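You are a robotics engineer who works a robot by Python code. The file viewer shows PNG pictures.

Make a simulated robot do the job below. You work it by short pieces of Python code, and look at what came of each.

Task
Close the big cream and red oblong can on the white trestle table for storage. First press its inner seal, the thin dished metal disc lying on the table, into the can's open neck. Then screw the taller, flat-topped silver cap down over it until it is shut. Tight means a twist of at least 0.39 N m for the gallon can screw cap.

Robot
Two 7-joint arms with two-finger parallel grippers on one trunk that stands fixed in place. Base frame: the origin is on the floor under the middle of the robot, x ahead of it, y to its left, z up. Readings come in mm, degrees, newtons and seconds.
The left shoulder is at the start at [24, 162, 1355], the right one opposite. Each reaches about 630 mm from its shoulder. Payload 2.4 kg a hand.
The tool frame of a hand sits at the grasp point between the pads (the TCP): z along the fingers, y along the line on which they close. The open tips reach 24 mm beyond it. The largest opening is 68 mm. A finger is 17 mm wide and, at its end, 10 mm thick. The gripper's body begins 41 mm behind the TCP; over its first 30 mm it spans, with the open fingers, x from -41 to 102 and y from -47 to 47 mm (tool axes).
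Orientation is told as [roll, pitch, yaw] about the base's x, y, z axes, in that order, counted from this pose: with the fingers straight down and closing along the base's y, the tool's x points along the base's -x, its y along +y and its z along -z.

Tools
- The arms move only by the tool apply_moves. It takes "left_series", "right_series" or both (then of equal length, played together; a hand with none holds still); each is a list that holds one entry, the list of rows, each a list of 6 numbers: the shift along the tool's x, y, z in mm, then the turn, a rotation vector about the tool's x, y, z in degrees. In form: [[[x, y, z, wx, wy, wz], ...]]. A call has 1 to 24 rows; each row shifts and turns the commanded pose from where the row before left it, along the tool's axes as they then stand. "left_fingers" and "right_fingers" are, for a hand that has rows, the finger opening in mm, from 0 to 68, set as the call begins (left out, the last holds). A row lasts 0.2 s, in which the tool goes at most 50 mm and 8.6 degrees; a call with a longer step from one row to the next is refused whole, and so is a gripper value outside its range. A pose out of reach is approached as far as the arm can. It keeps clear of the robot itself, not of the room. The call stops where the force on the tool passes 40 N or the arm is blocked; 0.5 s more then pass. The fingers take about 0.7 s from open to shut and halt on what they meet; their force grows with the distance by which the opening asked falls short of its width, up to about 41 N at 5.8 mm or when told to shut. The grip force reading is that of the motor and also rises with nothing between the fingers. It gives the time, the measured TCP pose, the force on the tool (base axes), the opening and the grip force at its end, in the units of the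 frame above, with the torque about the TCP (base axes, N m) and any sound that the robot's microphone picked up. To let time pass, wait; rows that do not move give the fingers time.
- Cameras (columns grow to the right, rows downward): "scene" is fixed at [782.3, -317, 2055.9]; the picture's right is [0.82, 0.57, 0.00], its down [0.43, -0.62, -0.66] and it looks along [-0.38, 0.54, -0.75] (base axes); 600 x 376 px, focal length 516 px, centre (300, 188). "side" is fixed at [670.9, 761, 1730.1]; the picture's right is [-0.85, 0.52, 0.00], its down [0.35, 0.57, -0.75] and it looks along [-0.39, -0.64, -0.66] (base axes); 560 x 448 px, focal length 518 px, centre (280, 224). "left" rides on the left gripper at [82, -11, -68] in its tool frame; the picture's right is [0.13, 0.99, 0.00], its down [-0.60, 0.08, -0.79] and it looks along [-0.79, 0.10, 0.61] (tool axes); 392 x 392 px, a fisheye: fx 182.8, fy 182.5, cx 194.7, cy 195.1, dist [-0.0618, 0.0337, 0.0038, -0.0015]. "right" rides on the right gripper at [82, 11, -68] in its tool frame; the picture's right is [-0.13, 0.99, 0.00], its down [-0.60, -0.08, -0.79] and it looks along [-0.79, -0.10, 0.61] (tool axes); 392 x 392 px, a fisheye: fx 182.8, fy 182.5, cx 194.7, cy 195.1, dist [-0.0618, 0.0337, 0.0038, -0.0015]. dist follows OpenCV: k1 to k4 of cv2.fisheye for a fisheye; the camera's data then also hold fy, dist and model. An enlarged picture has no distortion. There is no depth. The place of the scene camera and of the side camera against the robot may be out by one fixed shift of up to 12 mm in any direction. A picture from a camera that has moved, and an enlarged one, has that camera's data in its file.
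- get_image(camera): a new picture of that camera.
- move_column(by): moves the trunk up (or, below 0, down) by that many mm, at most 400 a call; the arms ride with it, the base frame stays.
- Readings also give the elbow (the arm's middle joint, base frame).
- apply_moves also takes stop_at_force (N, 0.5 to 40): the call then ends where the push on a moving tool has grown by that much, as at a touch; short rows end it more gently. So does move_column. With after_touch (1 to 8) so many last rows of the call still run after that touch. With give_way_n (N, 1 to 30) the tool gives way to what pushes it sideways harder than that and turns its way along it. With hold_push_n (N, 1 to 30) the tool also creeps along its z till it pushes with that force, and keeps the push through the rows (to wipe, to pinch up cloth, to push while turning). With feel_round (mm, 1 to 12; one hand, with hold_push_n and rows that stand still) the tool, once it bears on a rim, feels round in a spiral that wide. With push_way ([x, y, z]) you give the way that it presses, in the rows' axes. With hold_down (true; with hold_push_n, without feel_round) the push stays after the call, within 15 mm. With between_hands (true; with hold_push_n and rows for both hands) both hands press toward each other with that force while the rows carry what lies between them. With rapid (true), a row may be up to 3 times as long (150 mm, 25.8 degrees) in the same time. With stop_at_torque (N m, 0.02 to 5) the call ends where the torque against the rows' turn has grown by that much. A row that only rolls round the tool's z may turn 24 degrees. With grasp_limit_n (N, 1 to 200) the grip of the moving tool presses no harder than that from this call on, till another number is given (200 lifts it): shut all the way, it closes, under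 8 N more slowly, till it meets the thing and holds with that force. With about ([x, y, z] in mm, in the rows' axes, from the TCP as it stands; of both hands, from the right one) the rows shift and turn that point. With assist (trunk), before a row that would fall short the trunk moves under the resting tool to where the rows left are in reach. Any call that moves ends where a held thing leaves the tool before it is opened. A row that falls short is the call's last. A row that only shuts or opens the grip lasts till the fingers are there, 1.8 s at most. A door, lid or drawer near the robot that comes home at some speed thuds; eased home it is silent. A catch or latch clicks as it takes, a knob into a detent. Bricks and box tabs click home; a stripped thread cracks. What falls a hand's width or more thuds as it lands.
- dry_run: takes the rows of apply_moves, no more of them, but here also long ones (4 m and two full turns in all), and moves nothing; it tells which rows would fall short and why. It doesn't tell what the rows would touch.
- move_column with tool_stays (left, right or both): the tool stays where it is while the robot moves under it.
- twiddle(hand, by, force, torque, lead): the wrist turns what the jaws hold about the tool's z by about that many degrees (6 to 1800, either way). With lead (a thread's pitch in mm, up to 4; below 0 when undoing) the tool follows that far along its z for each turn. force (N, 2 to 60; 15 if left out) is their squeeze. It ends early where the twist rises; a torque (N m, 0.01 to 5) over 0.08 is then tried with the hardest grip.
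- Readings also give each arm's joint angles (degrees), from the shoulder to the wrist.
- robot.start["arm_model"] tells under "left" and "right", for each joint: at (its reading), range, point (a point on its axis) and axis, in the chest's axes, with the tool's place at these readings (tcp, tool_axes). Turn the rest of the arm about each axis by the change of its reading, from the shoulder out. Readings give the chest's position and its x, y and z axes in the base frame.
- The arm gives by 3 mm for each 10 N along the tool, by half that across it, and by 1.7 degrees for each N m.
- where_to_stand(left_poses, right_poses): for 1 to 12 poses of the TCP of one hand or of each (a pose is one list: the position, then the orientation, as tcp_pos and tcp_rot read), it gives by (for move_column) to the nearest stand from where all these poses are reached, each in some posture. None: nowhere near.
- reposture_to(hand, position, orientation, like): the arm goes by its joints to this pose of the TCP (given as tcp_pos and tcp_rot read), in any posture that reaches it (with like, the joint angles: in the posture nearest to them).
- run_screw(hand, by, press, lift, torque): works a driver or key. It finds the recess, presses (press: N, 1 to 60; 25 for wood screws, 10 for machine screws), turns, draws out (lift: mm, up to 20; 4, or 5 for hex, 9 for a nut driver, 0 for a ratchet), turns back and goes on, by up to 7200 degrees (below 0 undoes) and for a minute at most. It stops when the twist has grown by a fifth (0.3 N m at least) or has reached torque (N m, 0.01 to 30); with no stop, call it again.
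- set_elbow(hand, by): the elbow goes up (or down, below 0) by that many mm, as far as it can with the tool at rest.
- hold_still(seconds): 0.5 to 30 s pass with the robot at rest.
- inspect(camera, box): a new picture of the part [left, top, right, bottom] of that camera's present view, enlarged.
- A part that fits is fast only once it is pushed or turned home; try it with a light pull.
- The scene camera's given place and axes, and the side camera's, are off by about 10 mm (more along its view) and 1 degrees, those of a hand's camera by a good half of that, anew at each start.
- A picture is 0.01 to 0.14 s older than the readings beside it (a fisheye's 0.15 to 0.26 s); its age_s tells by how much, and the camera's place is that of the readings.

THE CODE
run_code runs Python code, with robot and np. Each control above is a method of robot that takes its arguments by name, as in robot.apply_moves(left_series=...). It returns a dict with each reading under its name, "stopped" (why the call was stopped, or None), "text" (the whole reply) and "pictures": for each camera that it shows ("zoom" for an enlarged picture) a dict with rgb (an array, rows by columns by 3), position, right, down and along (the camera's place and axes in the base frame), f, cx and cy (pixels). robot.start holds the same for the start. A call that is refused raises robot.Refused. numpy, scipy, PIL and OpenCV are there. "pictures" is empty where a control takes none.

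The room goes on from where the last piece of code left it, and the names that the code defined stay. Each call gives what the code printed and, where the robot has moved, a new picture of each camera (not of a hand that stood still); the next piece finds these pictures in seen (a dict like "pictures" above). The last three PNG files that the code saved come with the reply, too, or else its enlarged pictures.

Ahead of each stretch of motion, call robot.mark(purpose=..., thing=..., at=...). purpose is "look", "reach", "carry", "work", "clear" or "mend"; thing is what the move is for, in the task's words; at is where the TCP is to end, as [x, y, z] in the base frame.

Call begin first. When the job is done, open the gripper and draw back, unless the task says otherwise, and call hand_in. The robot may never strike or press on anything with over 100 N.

Request:
begin()

```text
The code runs in /workdir/runs/start0.
time: 0.0
left_tcp_pos: [262.9, 358.2, 1432.5]
left_tcp_rot: [0.0, 0.0, 0.0]
left_wrist_force: [0.5, 0.0, 0.5]
left_wrist_torque: [-0.03, -0.02, -0.03]
left_gripper_width: 67.9
left_finger_force: 0.1
left_joint angles: [-3.0, 125.5, 24.7, 78.3, 123.6, -112.7, 4.5]
left_elbow: [58.4, 349.9, 1504.1]
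right_tcp_pos: [327.1, 4.4, 1398.2]
right_tcp_rot: [-0.2, -0.1, -0.1]
right_wrist_force: [0.5, 0.7, 0.7]
right_wrist_torque: [-0.01, 0.03, -0.03]
right_gripper_width: 68.2
right_finger_force: 0.0
right_joint angles: [118.6, 10.5, -78.4, 73.8, -66.8, 112.2, -109.2]
right_elbow: [236.2, -179.9, 1471.7]
trunk travel left (down, up): [-568.0, 281.0]
chest position: [8.6, 2.8, 1355.3]
chest axes: [[0.9998, 0.0, -0.0193], [0.0, 1.0, -0.0021], [0.0193, 0.0021, 0.9998]]
at 0 s; pictures: scene, right, left, side
```

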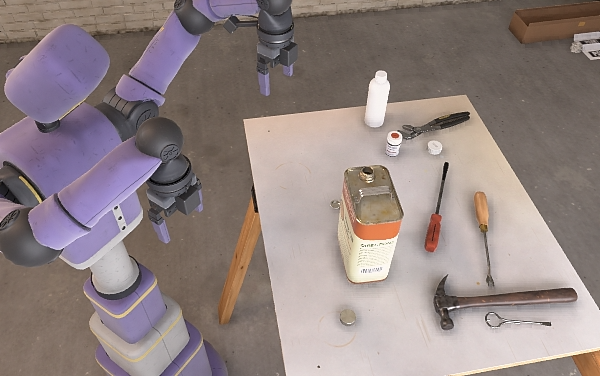

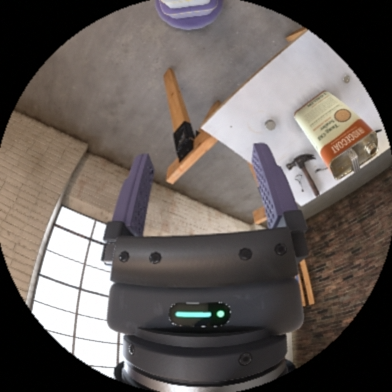

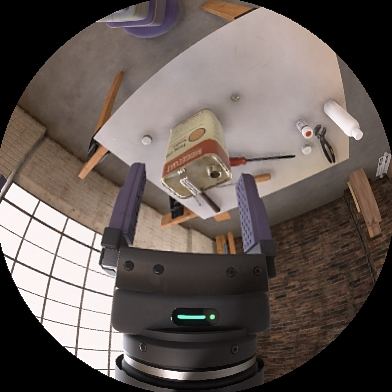

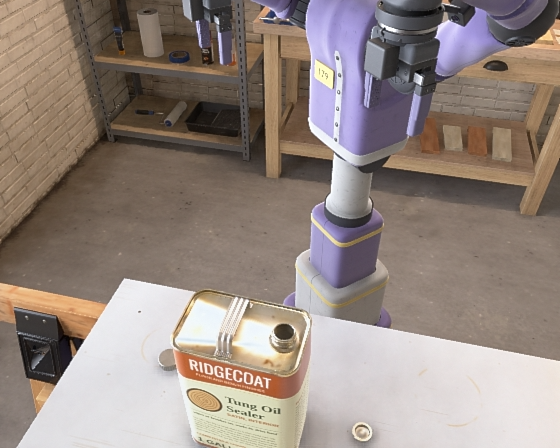

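```python
from PIL import Image
import json
print(robot.start.keys())
for k,p in robot.start['pictures'].items():
    print(k,{a:(b if a!='rgb' else b.shape) for a,b in p.items()})
print(robot.start['arm_model'])
Z={}
def zoom(cam,box,name):
    r=robot.inspect(camera=cam,box=box)
    p=r['pictures']['zoom']; Z[name]=p
    Image.fromarray(p['rgb']).save(name+'.png')
    print(name,{a:(b if a!='rgb' else b.shape) for a,b in p.items()})
    return p
zoom('scene',[325,150,415,240],'sc_top')
zoom('side',[245,300,325,380],'si_neck')
zoom('side',[330,398,390,448],'si_seal')
```

```text
dict_keys(['stopped', 'text', 'time', 'left_tcp_pos', 'left_tcp_rot', 'left_wrist_force', 'left_wrist_torque', 'left_gripper_width', 'left_finger_force', 'left_joint angles', 'left_elbow', 'right_tcp_pos', 'right_tcp_rot', 'right_wrist_force', 'right_wrist_torque', 'right_gripper_width', 'right_finger_force', 'right_joint angles', 'right_elbow', 'trunk travel left (down, up)', 'chest position', 'chest axes', 'pictures', 'arm_model'])
scene {'position': array([ 782.3, -317. , 2055.9]), 'right': array([0.8218, 0.5698, 0.    ]), 'down': array([ 0.4282, -0.6177, -0.6596]), 'along': array([-0.3758,  0.5421, -0.7516]), 'f': 516.5, 'cx': 300.0, 'cy': 188.0, 'age_s': 0.092, 'rgb': (376, 600, 3)}
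right {'position': array([ 245.3,   15.9, 1465.3]), 'right': array([ 0.1292,  0.9916, -0.0015]), 'down': array([ 0.6053, -0.0778,  0.7922]), 'along': array([ 0.7855, -0.1033, -0.6102]), 'f': 182.8, 'cx': 194.7, 'cy': 195.1, 'fy': 182.5, 'dist': array([-0.0618,  0.0337,  0.0038, -0.0015]), 'model': 'fisheye', 'age_s': 0.244, 'rgb': (392, 392, 3)}
left {'position': array([ 179.7,  349.2, 1503. ]), 'right': array([-0.1285,  0.9917,  0.0012]), 'down': array([0.6055, 0.0775, 0.792 ]), 'along': array([ 0.7854,  0.1025, -0.6104]), 'f': 182.8, 'cx': 194.7, 'cy': 195.1, 'fy': 182.5, 'dist': array([-0.0618,  0.0337,  0.0038, -0.0015]), 'model': 'fisheye', 'age_s': 0.174, 'rgb': (392, 392, 3)}
side {'position': array([ 670.9,  761. , 1730.1]), 'right': array([-0.8524,  0.5229,  0.    ]), 'down': array([ 0.3473,  0.5661, -0.7476]), 'along': array([-0.3909, -0.6373, -0.6641]), 'f': 517.8, 'cx': 280.0, 'cy': 224.0, 'age_s': 0.074, 'rgb': (448, 560, 3)}
{'left': {'at': [-2.99, 125.52, 24.68, 78.32, 123.64, -112.73, 4.52], 'range': [[-66.0, 170.0], [-23.0, 147.0], [-147.0, 147.0], [2.0, 144.0], [-164.0, 164.0], [-115.0, 115.0], [-172.0, 172.0]], 'point': [[14.9, 98.3, 0.5], [14.9, 159.4, 0.6], [16.9, 217.8, 42.4], [45.9, 347.5, 147.6], [106.0, 364.4, 189.7], [242.7, 353.4, 250.7], [244.0, 353.5, 195.7]], 'axis': [[0.0, -1.0, -0.0021], [0.9988, 0.0001, -0.0484], [-0.0281, -0.8127, -0.582], [0.3812, 0.5295, -0.7578], [-0.9106, 0.0736, -0.4066], [-0.0783, -0.9969, -0.0051], [-0.0224, -0.0033, 0.9997]], 'slides': [False, False, False, False, False, False, False], 'tcp': [246.4, 353.9, 84.7], 'tool_axes': [[-0.9998, -0.0004, -0.0224], [-0.0005, 1.0, 0.0033], [0.0224, 0.0033, -0.9997]]}, 'right': {'at': [118.63, 10.5, -78.35, 73.78, -66.84, 112.19, -109.22], 'range': [[-66.0, 170.0], [-23.0,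 147.0], [-147.0, 147.0], [2.0, 144.0], [-164.0, 164.0], [-115.0, 115.0], [-172.0, 172.0]], 'point': [[14.9, -103.9, 0.1], [14.9, -165.0, -0.1], [76.7, -178.2, 33.9], [222.5, -183.6, 120.3], [264.7, -133.6, 157.6], [309.3, -2.5, 215.6], [310.5, -2.4, 160.7]], 'axis': [[0.0, -1.0, -0.0021], [0.4824, 0.0018, -0.8759], [0.8613, -0.1832, 0.474], [-0.5047, -0.2003, 0.8397], [0.2971, 0.873, 0.3868], [-0.9437, 0.3301, -0.0201], [0.0223, 0.0028, -0.9997]], 'slides': [False, False, False, False, False, False, False], 'tcp': [313.0, -2.1, 49.7], 'tool_axes': [[-0.9998, 0.001, -0.0223], [0.0009, 1.0, 0.0029], [0.0223, 0.0028, -0.9997]]}}
sc_top {'position': array([ 782.3, -317. , 2055.9]), 'right': array([0.8218, 0.5698, 0.    ]), 'down': array([ 0.4282, -0.6177, -0.6596]), 'along': array([-0.3758,  0.5421, -0.7516]), 'f': 2157.9, 'cx': 7.6, 'cy': 158.8, 'age_s': 0.092, 'rgb': (376, 600, 3)}
si_neck {'position': array([ 670.9,  761. , 1730.1]), 'right': array([-0.8524,  0.5229,  0.    ]), 'down': array([ 0.3473,  0.5661, -0.7476]), 'along': array([-0.3909, -0.6373, -0.6641]), 'f': 2899.6, 'cx': 252.0, 'cy': -425.6, 'age_s': 0.074, 'rgb': (448, 560, 3)}
si_seal {'position': array([ 670.9,  761. , 1730.1]), 'right': array([-0.8524,  0.5229,  0.    ]), 'down': array([ 0.3473,  0.5661, -0.7476]), 'along': array([-0.3909, -0.6373, -0.6641]), 'f': 4639.3, 'cx': -436.8, 'cy': -1559.0, 'age_s': 0.074, 'rgb': (448, 560, 3)}
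at 0 s; pictures: sc_top.png, si_neck.png, si_seal.png
```

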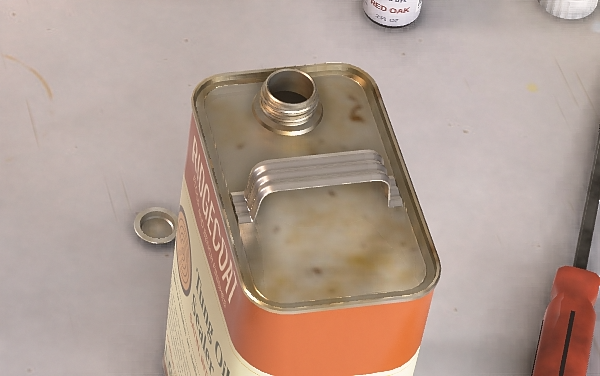

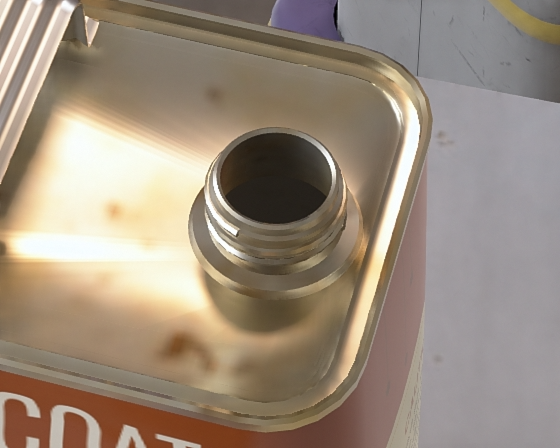

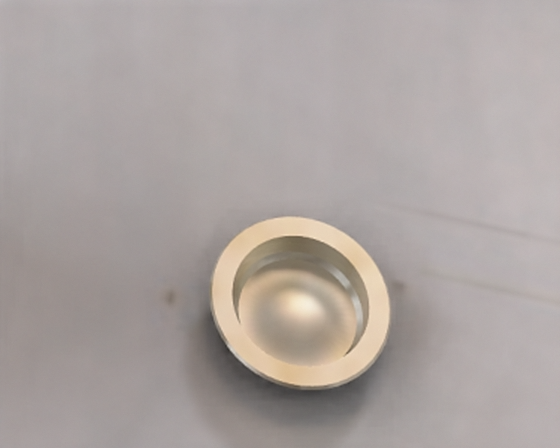

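```python
zoom('scene',[322,298,372,338],'sc_cap')
zoom('side',[140,335,200,385],'si_cap')
zoom('scene',[325,160,385,215],'sc_neck')
```

```text
sc_cap {'position': array([ 782.3, -317. , 2055.9]), 'right': array([0.8218, 0.5698, 0.    ]), 'down': array([ 0.4282, -0.6177, -0.6596]), 'along': array([-0.3758,  0.5421, -0.7516]), 'f': 4855.3, 'cx': -141.8, 'cy': -1034.0, 'age_s': 0.092, 'rgb': (376, 600, 3)}
si_cap {'position': array([ 670.9,  761. , 1730.1]), 'right': array([-0.8524,  0.5229,  0.    ]), 'down': array([ 0.3473,  0.5661, -0.7476]), 'along': array([-0.3909, -0.6373, -0.6641]), 'f': 4639.3, 'cx': 1265.6, 'cy': -994.6, 'age_s': 0.074, 'rgb': (448, 560, 3)}
sc_neck {'position': array([ 782.3, -317. , 2055.9]), 'right': array([0.8218, 0.5698, 0.    ]), 'down': array([ 0.4282, -0.6177, -0.6596]), 'along': array([-0.3758,  0.5421, -0.7516]), 'f': 3531.2, 'cx': -76.0, 'cy': 191.4, 'age_s': 0.092, 'rgb': (376, 600, 3)}
at 0 s; pictures: sc_cap.png, si_cap.png, sc_neck.png
```

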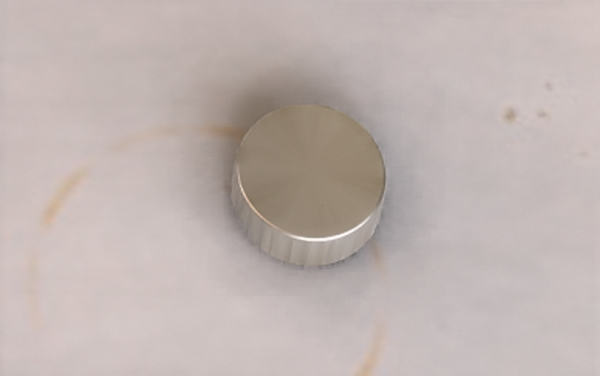

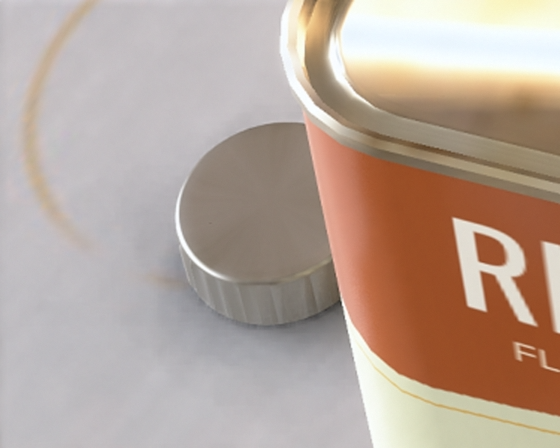

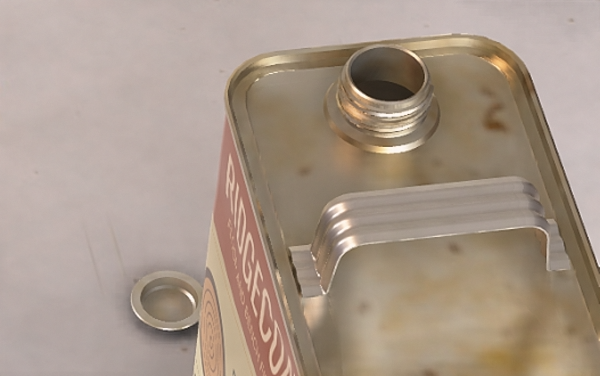

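```python
zoom('right',[150,100,250,210],'r_can')
zoom('right',[215,78,255,118],'r_seal')
zoom('right',[126,120,166,160],'r_cap')
```

```text
r_can {'position': array([ 245.3,   15.9, 1465.3]), 'right': array([ 0.1292,  0.9916, -0.0015]), 'down': array([ 0.6053, -0.0778,  0.7922]), 'along': array([ 0.7855, -0.1033, -0.6102]), 'f': 564.6, 'cx': 175.3, 'cy': 343.7, 'age_s': 0.244, 'rgb': (392, 392, 3)}
r_seal {'position': array([ 245.3,   15.9, 1465.3]), 'right': array([ 0.1292,  0.9916, -0.0015]), 'down': array([ 0.6053, -0.0778,  0.7922]), 'along': array([ 0.7855, -0.1033, -0.6102]), 'f': 1112.1, 'cx': -102.3, 'cy': 900.1, 'age_s': 0.244, 'rgb': (392, 392, 3)}
r_cap {'position': array([ 245.3,   15.9, 1465.3]), 'right': array([ 0.1292,  0.9916, -0.0015]), 'down': array([ 0.6053, -0.0778,  0.7922]), 'along': array([ 0.7855, -0.1033, -0.6102]), 'f': 1437.2, 'cx': 619.6, 'cy': 675.0, 'age_s': 0.244, 'rgb': (392, 392, 3)}
at 0 s; pictures: r_can.png, r_seal.png, r_cap.png
```

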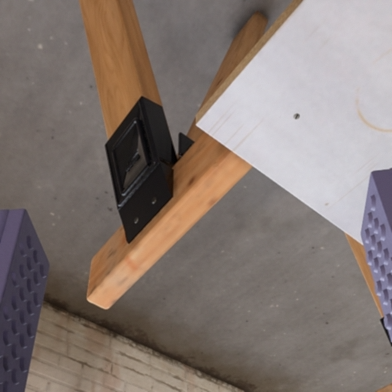

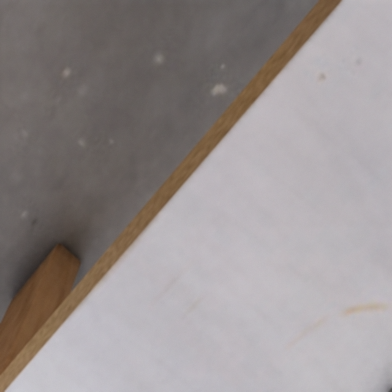

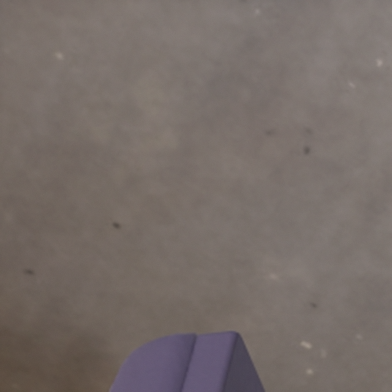

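```python
zoom('left',[290,85,390,185],'l_can')
zoom('left',[326,58,366,98],'l_seal')
zoom('left',[250,104,290,144],'l_cap')
```

```text
l_can {'position': array([ 179.7,  349.2, 1503. ]), 'right': array([-0.1285,  0.9917,  0.0012]), 'down': array([0.6055, 0.0775, 0.792 ]), 'along': array([ 0.7854,  0.1025, -0.6104]), 'f': 188.3, 'cx': -12.0, 'cy': 403.6, 'age_s': 0.174, 'rgb': (392, 392, 3)}
l_seal {'position': array([ 179.7,  349.2, 1503. ]), 'right': array([-0.1285,  0.9917,  0.0012]), 'down': array([0.6055, 0.0775, 0.792 ]), 'along': array([ 0.7854,  0.1025, -0.6104]), 'f': 287.0, 'cx': -223.7, 'cy': 615.3, 'age_s': 0.174, 'rgb': (392, 392, 3)}
l_cap {'position': array([ 179.7,  349.2, 1503. ]), 'right': array([-0.1285,  0.9917,  0.0012]), 'down': array([0.6055, 0.0775, 0.792 ]), 'along': array([ 0.7854,  0.1025, -0.6104]), 'f': 1174.6, 'cx': -381.2, 'cy': 742.1, 'age_s': 0.174, 'rgb': (392, 392, 3)}
at 0 s; pictures: l_can.png, l_seal.png, l_cap.png
```

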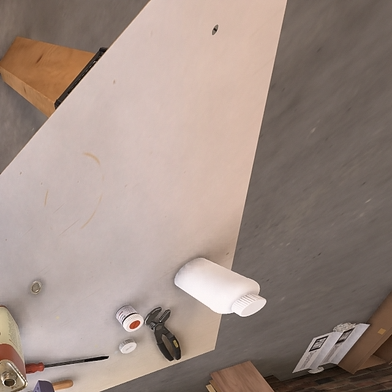

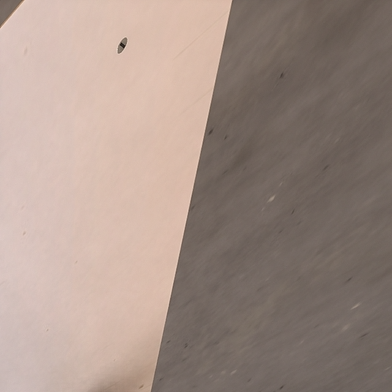

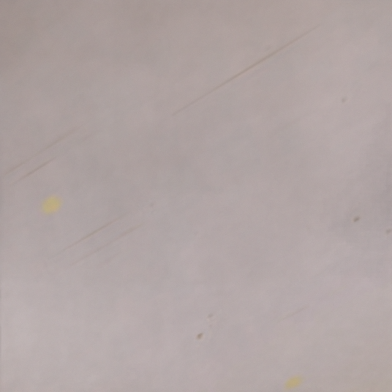

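```python
zoom('left',[150,100,250,210],'l_can')
zoom('left',[215,78,255,118],'l_seal')
zoom('left',[126,120,166,160],'l_cap')
```

```text
l_can {'position': array([ 179.7,  349.2, 1503. ]), 'right': array([-0.1285,  0.9917,  0.0012]), 'down': array([0.6055, 0.0775, 0.792 ]), 'along': array([ 0.7854,  0.1025, -0.6104]), 'f': 564.6, 'cx': 175.3, 'cy': 343.7, 'age_s': 0.174, 'rgb': (392, 392, 3)}
l_seal {'position': array([ 179.7,  349.2, 1503. ]), 'right': array([-0.1285,  0.9917,  0.0012]), 'down': array([0.6055, 0.0775, 0.792 ]), 'along': array([ 0.7854,  0.1025, -0.6104]), 'f': 1112.1, 'cx': -102.3, 'cy': 900.1, 'age_s': 0.174, 'rgb': (392, 392, 3)}
l_cap {'position': array([ 179.7,  349.2, 1503. ]), 'right': array([-0.1285,  0.9917,  0.0012]), 'down': array([0.6055, 0.0775, 0.792 ]), 'along': array([ 0.7854,  0.1025, -0.6104]), 'f': 1437.2, 'cx': 619.6, 'cy': 675.0, 'age_s': 0.174, 'rgb': (392, 392, 3)}
at 0 s; pictures: l_can.png, l_seal.png, l_cap.png
```

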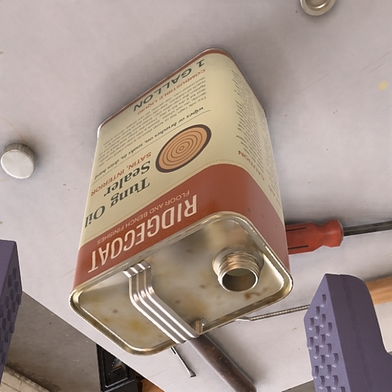

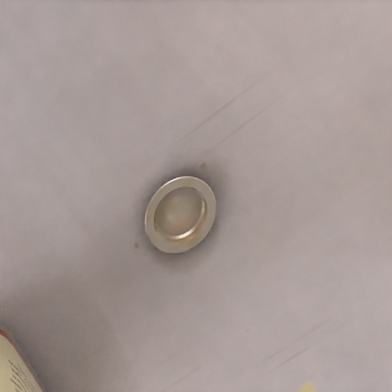

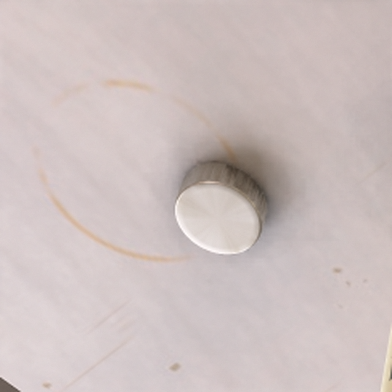

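```python
zoom('right',[320,130,380,190],'r_can')
zoom('right',[334,66,358,90],'r_seal')
zoom('right',[250,104,290,144],'r_cap')
```

```text
r_can {'position': array([ 245.3,   15.9, 1465.3]), 'right': array([ 0.1292,  0.9916, -0.0015]), 'down': array([ 0.6053, -0.0778,  0.7922]), 'along': array([ 0.7855, -0.1033, -0.6102]), 'f': 390.5, 'cx': -329.7, 'cy': 329.4, 'age_s': 0.244, 'rgb': (392, 392, 3)}
r_seal {'position': array([ 245.3,   15.9, 1465.3]), 'right': array([ 0.1292,  0.9916, -0.0015]), 'down': array([ 0.6053, -0.0778,  0.7922]), 'along': array([ 0.7855, -0.1033, -0.6102]), 'f': 315.1, 'cx': -284.0, 'cy': 675.6, 'age_s': 0.244, 'rgb': (392, 392, 3)}
r_cap {'position': array([ 245.3,   15.9, 1465.3]), 'right': array([ 0.1292,  0.9916, -0.0015]), 'down': array([ 0.6053, -0.0778,  0.7922]), 'along': array([ 0.7855, -0.1033, -0.6102]), 'f': 1174.6, 'cx': -381.2, 'cy': 742.1, 'age_s': 0.244, 'rgb': (392, 392, 3)}
at 0 s; pictures: r_can.png, r_seal.png, r_cap.png
```

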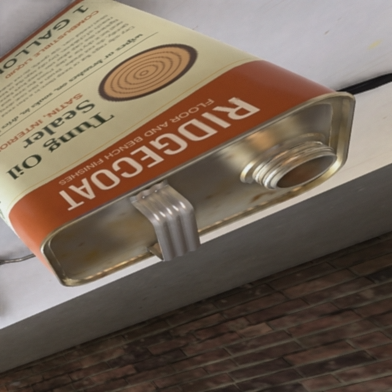

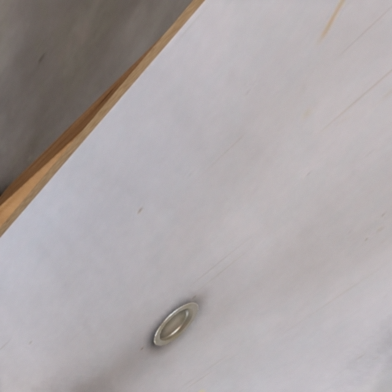

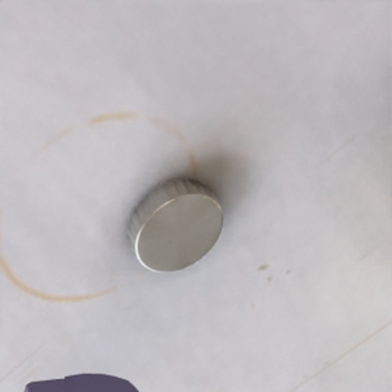

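```python
import cv2
from scipy.spatial.transform import Rotation as Rot
from scipy.optimize import least_squares
def ray(p,u,v):
    if p.get('model')=='fisheye':
        K=np.array([[p['f'],0,p['cx']],[0,p['fy'],p['cy']],[0,0,1.]])
        x,y=cv2.fisheye.undistortPoints(np.array([[[u,v]]],float),K,np.array(p['dist']))[0,0]
    else:
        x,y=(u-p['cx'])/p['f'],(v-p['cy'])/p['f']
    d=x*p['right']+y*p['down']+p['along']
    return np.array(p['position'],float),d/np.linalg.norm(d)
def proj(p,X):
    X=np.atleast_2d(X)-p['position']
    c=np.stack([X@p['right'],X@p['down'],X@p['along']],1)
    if p.get('model')=='fisheye':
        r=np.hypot(c[:,0],c[:,1]);th=np.arctan2(r,c[:,2]);k=p['dist']
        td=th*(1+k[0]*th**2+k[1]*th**4+k[2]*th**6+k[3]*th**8)
        return np.stack([p['cx']+p['f']*td*c[:,0]/r,p['cy']+p['fy']*td*c[:,1]/r],1)
    return np.stack([p['cx']+p['f']*c[:,0]/c[:,2],p['cy']+p['f']*c[:,1]/c[:,2]],1)
def tri(obs):
    A=np.zeros((3,3));b=np.zeros(3);rs=[]
    for p,u,v in obs:
        o,d=ray(Z[p] if isinstance(p,str) else p,u,v);M=np.eye(3)-np.outer(d,d);A+=M;b+=M@o;rs.append((o,M))
    X=np.linalg.solve(A,b)
    return X.round(1),[round(float(np.linalg.norm(M@(X-o))),1) for o,M in rs]
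def onz(p,u,v,z):
    o,d=ray(Z[p] if isinstance(p,str) else p,u,v);return o+d*(z-o[2])/d[2]
neck=[('sc_neck',386,74),('si_neck',276,178),('l_can',238,278),('r_can',308,170)]
seal=[('sc_neck',168,300),('si_seal',301,302),('l_seal',180,215),('r_seal',176,324)]
cap=[('sc_cap',311,172),('si_cap',267,203),('l_cap',218,217),('r_cap',179,233)]
for n,o in [('neck',neck),('seal',seal),('cap',cap)]:
    print(n,tri(o),tri(o[:2]),tri(o[2:]))
N=tri(neck)[0];S=tri(seal)[0];C=tri(cap)[0]
def width(p,a,b,z): return np.linalg.norm(onz(p,*a,z)-onz(p,*b,z))
print('neck od',width('si_neck',(212,177),(340,180),N[2]),'id',width('si_neck',(220,177),(333,180),N[2]))
print('seal od',width('si_seal',(211,298),(391,305),S[2]),'id',width('si_seal',(232,298),(369,305),S[2]))
print('cap',width('sc_cap',(236,172),(386,172),C[2]))
```

```text
neck (array([ 457.4,  431.2, 1210.8]), [8.8, 6.9, 9.7, 9.9]) (array([ 456.1,  427.8, 1201.4]), [4.4, 4.4]) (array([ 449.9,  428.5, 1221.6]), [7.5, 7.5])
seal (array([354.5, 495.7, 958.4]), [13.8, 6.5, 13.5, 9.2]) (array([347.7, 492.9, 942.1]), [6.3, 6.3]) (array([353.9, 495. , 970. ]), [9.9, 9.9])
cap (array([559.6, 221.7, 964.4]), [13.4, 6.0, 10.8, 9.3]) (array([557.5, 214. , 955.3]), [6.9, 6.9]) (array([555.8, 226.8, 973.4]), [7.8, 7.8])
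neck od 27.9676913683794 id 24.69240119634159
seal od 30.938760275622617 id 23.526420934378876
cap 36.83633466461956
at 0 s; pictures: none, as the robot has not moved
```

```python
for name,P in [('neck',[456,430,1225]),('seal',[354,495,972]),('cap',[558,222,975])]:
    for yaw in [-90,-45,0,45,90,135,180]:
        r=robot.where_to_stand(left_poses=[P+[0,0,yaw]])
        print(name,yaw,r['text'])
print(r)
```

```text
neck -90 by: None
neck -45 by: None
neck 0 by: None
neck 45 by: None
neck 90 by: None
neck 135 by: None
neck 180 by: None
seal -90 by: None
seal -45 by: None
seal 0 by: None
seal 45 by: None
seal 90 by: None
seal 135 by: None
seal 180 by: None
cap -90 by: None
cap -45 by: None
cap 0 by: None
cap 45 by: None
cap 90 by: None
cap 135 by: None
cap 180 by: None
{'stopped': None, 'text': 'by: None', 'by': None, 'pictures': {}}
at 0 s; pictures: scene, side
```

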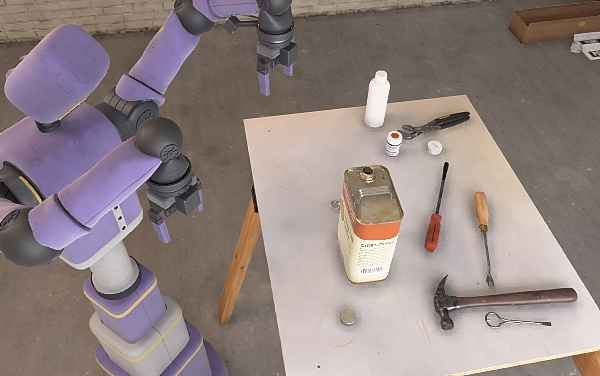

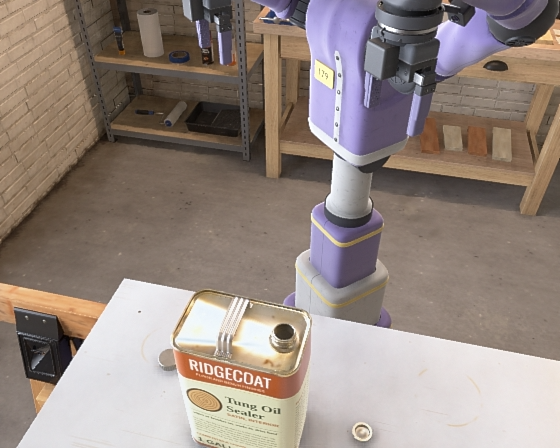

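```python
R0=np.diag([-1.,1,-1])
def Rof(rpy): return Rot.from_euler('xyz',rpy,degrees=True).as_matrix()@R0
def rpyof(R): return Rot.from_matrix(R@R0.T).as_euler('xyz',degrees=True)
st=robot.start
def rowto(P0,Ra,P1,Rb):
    return list(Ra.T@(np.array(P1)-P0))+list(np.degrees(Rot.from_matrix(Ra.T@Rb).as_rotvec()))
PL=np.array(st['left_tcp_pos']);RL=Rof(st['left_tcp_rot'])
for name,P in [('neck',[456,430,1225]),('seal',[354,495,972]),('cap',[558,222,975])]:
    r=robot.dry_run(left_series=[[[float(x) for x in rowto(PL,RL,P,RL)]]])
    print(name,r['text'])
for z in [975,1225]:
  for rr in [380,400,420,440,460,480,500]:
    a=np.radians(30)
    P=[24+rr*np.cos(a),162+rr*np.sin(a),z]
    print(z,rr,robot.where_to_stand(left_poses=[[float(x) for x in P]+[0,0,30]])['by'])
```

```text
neck left hand would fall short: row 1 (row 1: joint 1, 2, 5 at its end (1 is at the shoulder); short by 72.0 mm and 0.0 degrees; no clear posture reaches the last pose from here; it does with the tool turned by [21.0, -21.0, 0.0] degrees about the base axes; with assist the robot looks for a place from which the rows are in reach)
seal left hand would fall short: row 1 (row 1: joint 1 at its end (1 is at the shoulder); short by 139.0 mm and 0.0 degrees; the last pose is in reach with the trunk moved by -200.0 mm; with assist the robot looks for a place from which the rows are in reach)
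cap left hand would fall short: row 1 (row 1: joint 1, 2 at its end (1 is at the shoulder); short by 235.0 mm and 0.0 degrees; no clear posture reaches the last pose from here; with assist the robot looks for a place from which the rows are in reach)
975 380 -200.0
975 400 -200.0
975 420 -200.0
975 440 -200.0
975 460 None
975 480 None
975 500 None
1225 380 0.0
1225 400 0.0
1225 420 0.0
1225 440 None
1225 460 None
1225 480 None
1225 500 None
at 0 s; pictures: scene, side
```

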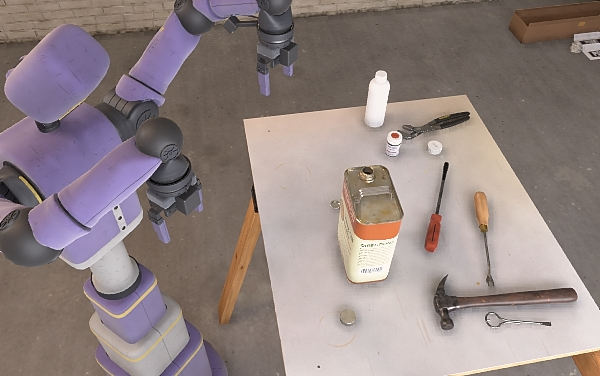

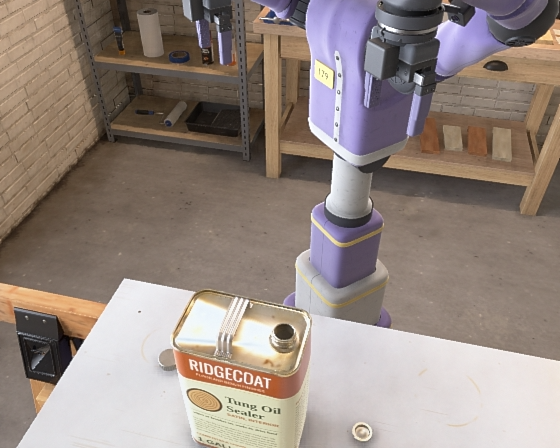

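```python
for z in [500,600,700,800,900,975,1050,1100,1150,1225,1300,1400]:
  out=[]
  for rr in [400,420,430,440,450,460,480,520,560,600]:
    P=[24+rr,162,z]
    out.append(robot.where_to_stand(left_poses=[[float(x) for x in P]+[0,0,0]])['by'])
  print(z,out)
zoom('left',[95,150,175,260],'l_f1')
zoom('left',[215,160,295,270],'l_f2')
zoom('side',[350,20,450,150],'si_lhand')
```

```text
500 [-500.0, -500.0, -500.0, -500.0, -500.0, -500.0, None, None, None, None]
600 [-500.0, -500.0, -500.0, -500.0, -500.0, -500.0, -500.0, None, None, None]
700 [-400.0, -500.0, -500.0, -500.0, -500.0, -500.0, -500.0, None, None, None]
800 [-400.0, -400.0, -500.0, -500.0, -500.0, -500.0, -500.0, None, None, None]
900 [-300.0, -300.0, -300.0, -300.0, -300.0, -300.0, None, None, None, None]
975 [-300.0, -300.0, -300.0, -300.0, -300.0, None, None, None, None, None]
1050 [-200.0, -200.0, -200.0, -200.0, -200.0, None, None, None, None, None]
1100 [-100.0, -100.0, -100.0, -100.0, None, None, None, None, None, None]
1150 [0.0, 0.0, 0.0, -100.0, None, None, None, None, None, None]
1225 [0.0, 0.0, 0.0, None, None, None, None, None, None, None]
1300 [100.0, 100.0, 100.0, None, None, None, None, None, None, None]
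1400 [200.0, 200.0, 200.0, None, None, None, None, None, None, None]
l_f1 {'position': array([ 179.7,  349.2, 1503. ]), 'right': array([-0.1285,  0.9917,  0.0012]), 'down': array([0.6055, 0.0775, 0.792 ]), 'along': array([ 0.7854,  0.1025, -0.6104]), 'f': 547.2, 'cx': 405.0, 'cy': 157.5, 'age_s': 0.174, 'rgb': (392, 392, 3)}
l_f2 {'position': array([ 179.7,  349.2, 1503. ]), 'right': array([-0.1285,  0.9917,  0.0012]), 'down': array([0.6055, 0.0775, 0.792 ]), 'along': array([ 0.7854,  0.1025, -0.6104]), 'f': 539.1, 'cx': -16.2, 'cy': 119.7, 'age_s': 0.174, 'rgb': (392, 392, 3)}
si_lhand {'position': array([ 670.9,  761. , 1730.1]), 'right': array([-0.8524,  0.5229,  0.    ]), 'down': array([ 0.3473,  0.5661, -0.7476]), 'along': array([-0.3909, -0.6373, -0.6641]), 'f': 1784.3, 'cx': -133.5, 'cy': 703.0, 'age_s': 0.074, 'rgb': (448, 560, 3)}
at 0 s; pictures: scene, side, l_f1.png, l_f2.png, si_lhand.png
```

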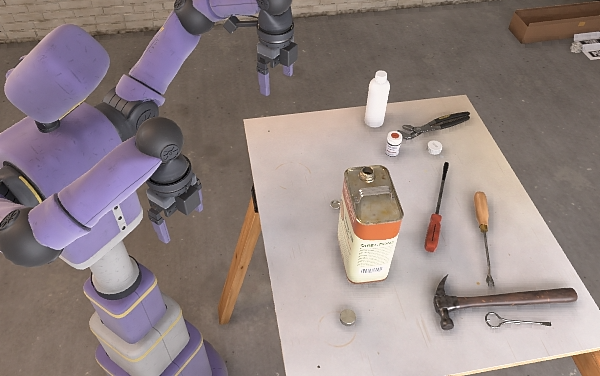

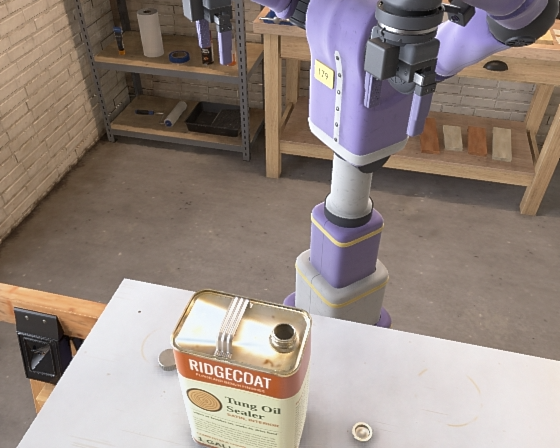

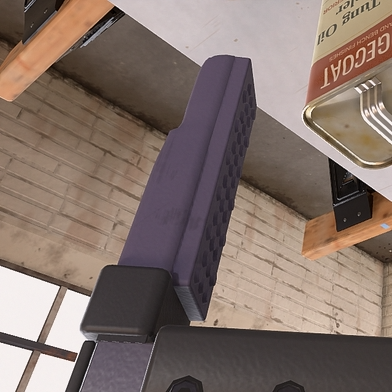

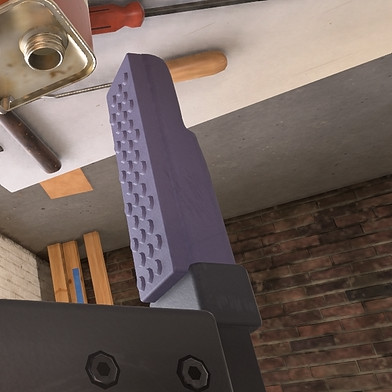

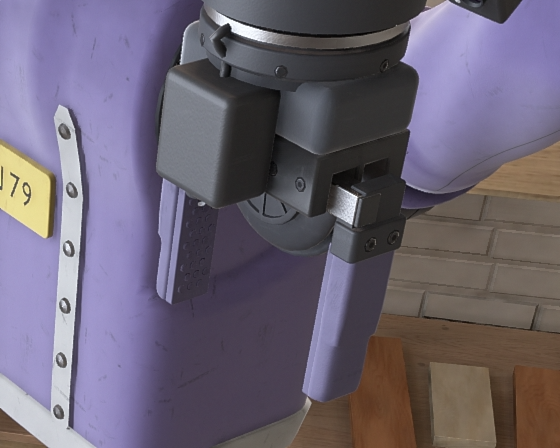

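```python
def big(name,box,s=3,out=None,pts=None,curves=None):
    p=Z[name] if isinstance(name,str) else name
    im=p['rgb'][box[1]:box[3],box[0]:box[2]]
    im=cv2.resize(im,None,fx=s,fy=s,interpolation=cv2.INTER_CUBIC).copy()
    if curves is not None:
        for c in curves:
            for u,v in c:
                cv2.circle(im,(int(round((u-box[0])*s)),int(round((v-box[1])*s))),1,(0,255,0),-1)
    if pts is not None:
        for u,v in pts:
            cv2.drawMarker(im,(int(round((u-box[0])*s)),int(round((v-box[1])*s))),(255,0,0),cv2.MARKER_CROSS,9,1)
    Image.fromarray(im).save((out or name+'_big')+'.png')
zoom('side',[355,75,440,145],'si_ltips')
zoom('scene',[220,10,320,105],'sc_lhand')
zoom('scene',[135,175,215,250],'sc_rhand')
```

```text
si_ltips {'position': array([ 670.9,  761. , 1730.1]), 'right': array([-0.8524,  0.5229,  0.    ]), 'down': array([ 0.3473,  0.5661, -0.7476]), 'along': array([-0.3909, -0.6373, -0.6641]), 'f': 3313.8, 'cx': -472.0, 'cy': 953.6, 'age_s': 0.074, 'rgb': (448, 560, 3)}
sc_lhand {'position': array([ 782.3, -317. , 2055.9]), 'right': array([0.8218, 0.5698, 0.    ]), 'down': array([ 0.4282, -0.6177, -0.6596]), 'along': array([-0.3758,  0.5421, -0.7516]), 'f': 2044.4, 'cx': 418.7, 'cy': 704.5, 'age_s': 0.092, 'rgb': (376, 600, 3)}
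sc_rhand {'position': array([ 782.3, -317. , 2055.9]), 'right': array([0.8218, 0.5698, 0.    ]), 'down': array([ 0.4282, -0.6177, -0.6596]), 'along': array([-0.3758,  0.5421, -0.7516]), 'f': 2589.5, 'cx': 926.7, 'cy': 65.2, 'age_s': 0.092, 'rgb': (376, 600, 3)}
at 0 s; pictures: si_ltips.png, sc_lhand.png, sc_rhand.png
```

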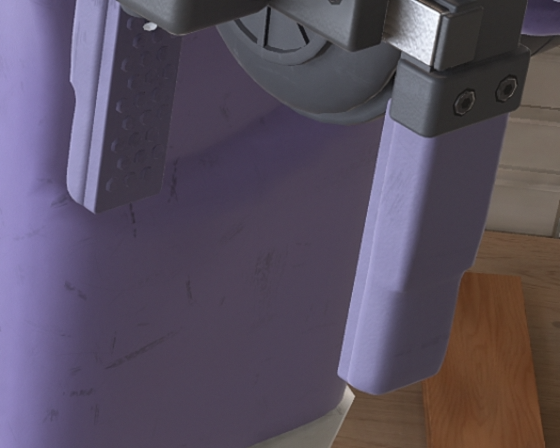

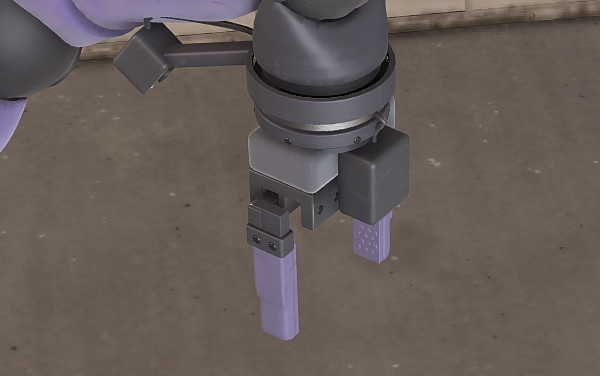

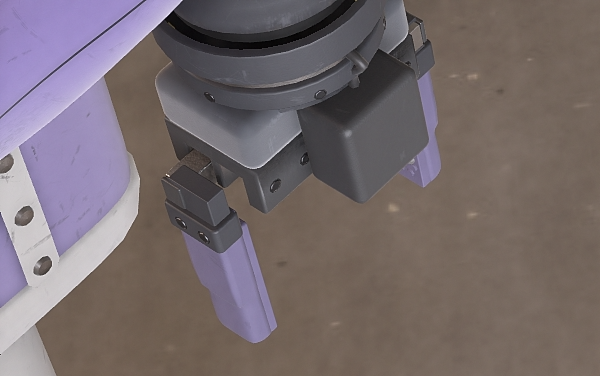

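```python
zoom('left',[115,155,165,205],'l_t1')
zoom('left',[222,165,272,215],'l_t2')
zoom('side',[160,275,330,410],'si_can')
for n in ['l_t1','l_t2','l_f1','l_f2']:
    s=-1 if n[-1]=='1' else 1
    print(n,proj(Z[n],[PL+RL@np.array([x,s*34,z]) for x in (8.5,-8.5) for z in (24,-24)]).round(1))
for h in ['left','right']:
    p=st['pictures'][h];R=Rof(st[h+'_tcp_rot']);P=np.array(st[h+'_tcp_pos'])
    print(R.T@(p['position']-P),R.T@p['right'],R.T@p['down'],R.T@p['along'])
```

```text
l_t1 {'position': array([ 179.7,  349.2, 1503. ]), 'right': array([-0.1285,  0.9917,  0.0012]), 'down': array([0.6055, 0.0775, 0.792 ]), 'along': array([ 0.7854,  0.1025, -0.6104]), 'f': 1234.1, 'cx': 594.4, 'cy': 309.1, 'age_s': 0.174, 'rgb': (392, 392, 3)}
l_t2 {'position': array([ 179.7,  349.2, 1503. ]), 'right': array([-0.1285,  0.9917,  0.0012]), 'down': array([0.6055, 0.0775, 0.792 ]), 'along': array([ 0.7854,  0.1025, -0.6104]), 'f': 1266.1, 'cx': -191.1, 'cy': 234.8, 'age_s': 0.174, 'rgb': (392, 392, 3)}
si_can {'position': array([ 670.9,  761. , 1730.1]), 'right': array([-0.8524,  0.5229,  0.    ]), 'down': array([ 0.3473,  0.5661, -0.7476]), 'along': array([-0.3909, -0.6373, -0.6641]), 'f': 1705.6, 'cx': 395.3, 'cy': -166.4, 'age_s': 0.074, 'rgb': (448, 560, 3)}
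l_t1 [[220.2 -33.1]
 [ 91.3 403.5]
 [238.3 102.8]
 [132.4 520.5]]
l_t2 [[154.2 -40.7]
 [265.6 397.3]
 [ 99.2  83.9]
 [181.  500.9]]
l_f1 [[239.1   5.8]
 [181.9 199.4]
 [247.1  66. ]
 [200.1 251.2]]
l_f2 [[130.8   2.4]
 [178.2 188.9]
 [107.4  55.4]
 [142.2 233. ]]
[ 83.2  -9.  -70.5] [ 0.1285  0.9917 -0.0012] [-0.6055  0.0775 -0.792 ] [-0.7854  0.1025  0.6104]
[ 81.70271054  11.1224246  -67.28193489] [-0.12746632  0.99182396 -0.00173965] [-0.60681659 -0.07950457 -0.79086941] [-0.7846129  -0.09979349  0.61192241]
at 0 s; pictures: l_t1.png, l_t2.png, si_can.png
```

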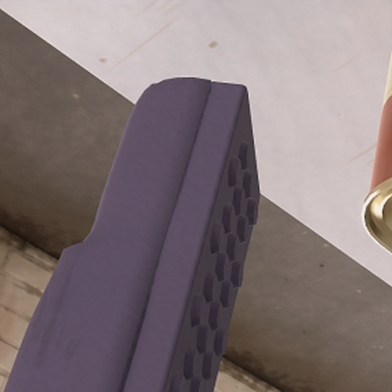

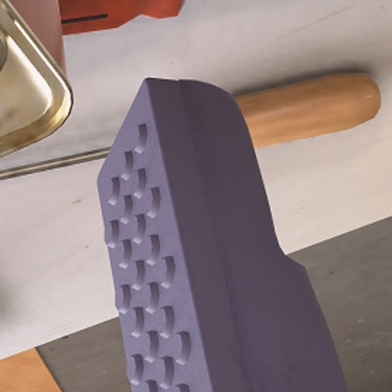

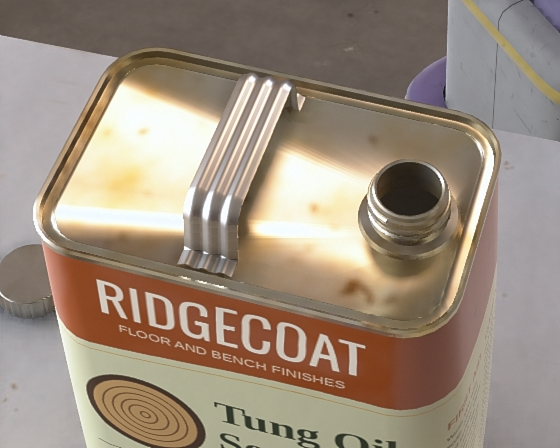

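```python
zoom('right',[95,140,175,250],'r_f1')
zoom('right',[225,130,305,240],'r_f2')
zoom('right',[190,100,250,160],'r_corner')
```

```text
r_f1 {'position': array([ 245.3,   15.9, 1465.3]), 'right': array([ 0.1292,  0.9916, -0.0015]), 'down': array([ 0.6053, -0.0778,  0.7922]), 'along': array([ 0.7855, -0.1033, -0.6102]), 'f': 549.8, 'cx': 403.0, 'cy': 196.2, 'age_s': 0.244, 'rgb': (392, 392, 3)}
r_f2 {'position': array([ 245.3,   15.9, 1465.3]), 'right': array([ 0.1292,  0.9916, -0.0015]), 'down': array([ 0.6053, -0.0778,  0.7922]), 'along': array([ 0.7855, -0.1033, -0.6102]), 'f': 529.8, 'cx': -47.4, 'cy': 234.9, 'age_s': 0.244, 'rgb': (392, 392, 3)}
r_corner {'position': array([ 245.3,   15.9, 1465.3]), 'right': array([ 0.1292,  0.9916, -0.0015]), 'down': array([ 0.6053, -0.0778,  0.7922]), 'along': array([ 0.7855, -0.1033, -0.6102]), 'f': 946.5, 'cx': 42.0, 'cy': 576.4, 'age_s': 0.244, 'rgb': (392, 392, 3)}
at 0 s; pictures: r_f1.png, r_f2.png, r_corner.png
```

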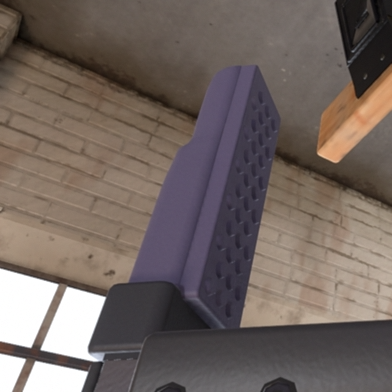

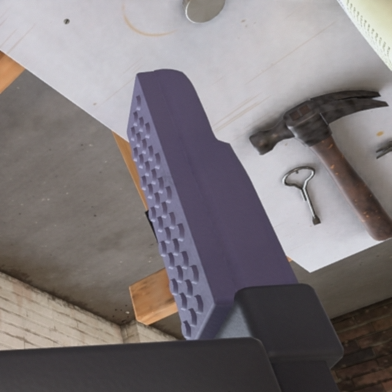

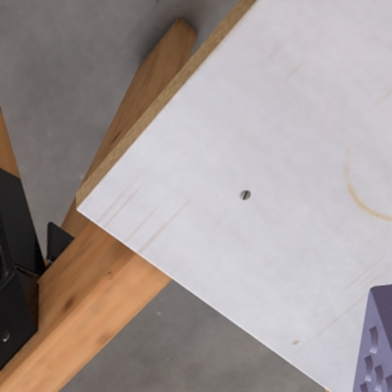

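```python
zoom('side',[95,262,185,337],'si_corner')
zoom('scene',[275,316,375,376],'sc_corner')
zoom('left',[80,110,140,170],'l_corner')
```

```text
si_corner {'position': array([ 670.9,  761. , 1730.1]), 'right': array([-0.8524,  0.5229,  0.    ]), 'down': array([ 0.3473,  0.5661, -0.7476]), 'along': array([-0.3909, -0.6373, -0.6641]), 'f': 3092.9, 'cx': 1116.3, 'cy': -227.0, 'age_s': 0.074, 'rgb': (448, 560, 3)}
sc_corner {'position': array([ 782.3, -317. , 2055.9]), 'right': array([0.8218, 0.5698, 0.    ]), 'down': array([ 0.4282, -0.6177, -0.6596]), 'along': array([-0.3758,  0.5421, -0.7516]), 'f': 3099.2, 'cx': 150.0, 'cy': -752.0, 'age_s': 0.092, 'rgb': (376, 600, 3)}
l_corner {'position': array([ 179.7,  349.2, 1503. ]), 'right': array([-0.1285,  0.9917,  0.0012]), 'down': array([0.6055, 0.0775, 0.792 ]), 'along': array([ 0.7854,  0.1025, -0.6104]), 'f': 758.6, 'cx': 629.3, 'cy': 484.1, 'age_s': 0.174, 'rgb': (392, 392, 3)}
at 0 s; pictures: si_corner.png, sc_corner.png, l_corner.png
```

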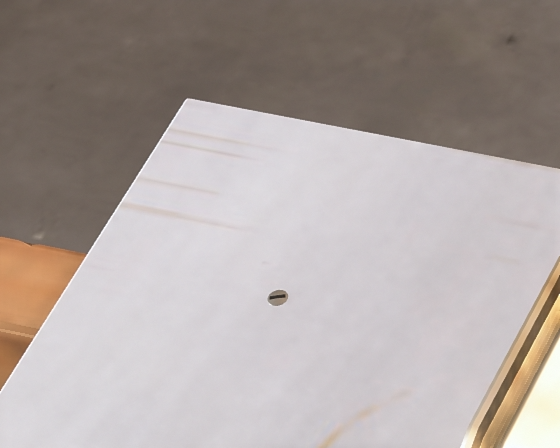

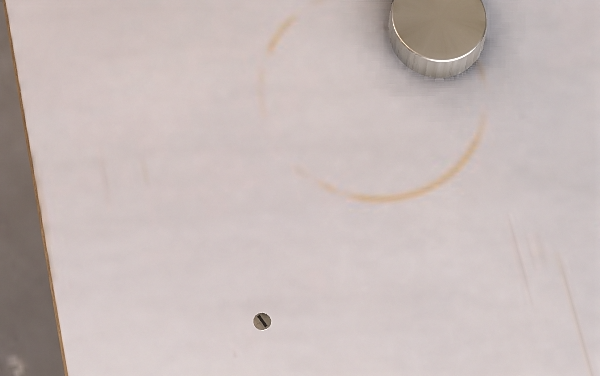

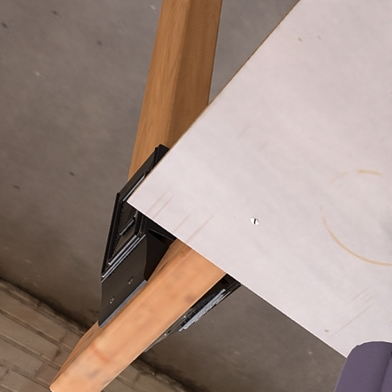

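```python
zoom('scene',[230,105,330,175],'sc_corner2')
zoom('scene',[355,60,480,165],'sc_far')
zoom('left',[290,90,370,170],'l_far')
```

```text
sc_corner2 {'position': array([ 782.3, -317. , 2055.9]), 'right': array([0.8218, 0.5698, 0.    ]), 'down': array([ 0.4282, -0.6177, -0.6596]), 'along': array([-0.3758,  0.5421, -0.7516]), 'f': 2774.5, 'cx': 407.4, 'cy': 445.8, 'age_s': 0.092, 'rgb': (376, 600, 3)}
sc_far {'position': array([ 782.3, -317. , 2055.9]), 'right': array([0.8218, 0.5698, 0.    ]), 'down': array([ 0.4282, -0.6177, -0.6596]), 'along': array([-0.3758,  0.5421, -0.7516]), 'f': 1849.7, 'cx': -120.8, 'cy': 458.4, 'age_s': 0.092, 'rgb': (376, 600, 3)}
l_far {'position': array([ 179.7,  349.2, 1503. ]), 'right': array([-0.1285,  0.9917,  0.0012]), 'down': array([0.6055, 0.0775, 0.792 ]), 'along': array([ 0.7854,  0.1025, -0.6104]), 'f': 197.1, 'cx': -30.8, 'cy': 422.4, 'age_s': 0.174, 'rgb': (392, 392, 3)}
at 0 s; pictures: sc_corner2.png, sc_far.png, l_far.png
```

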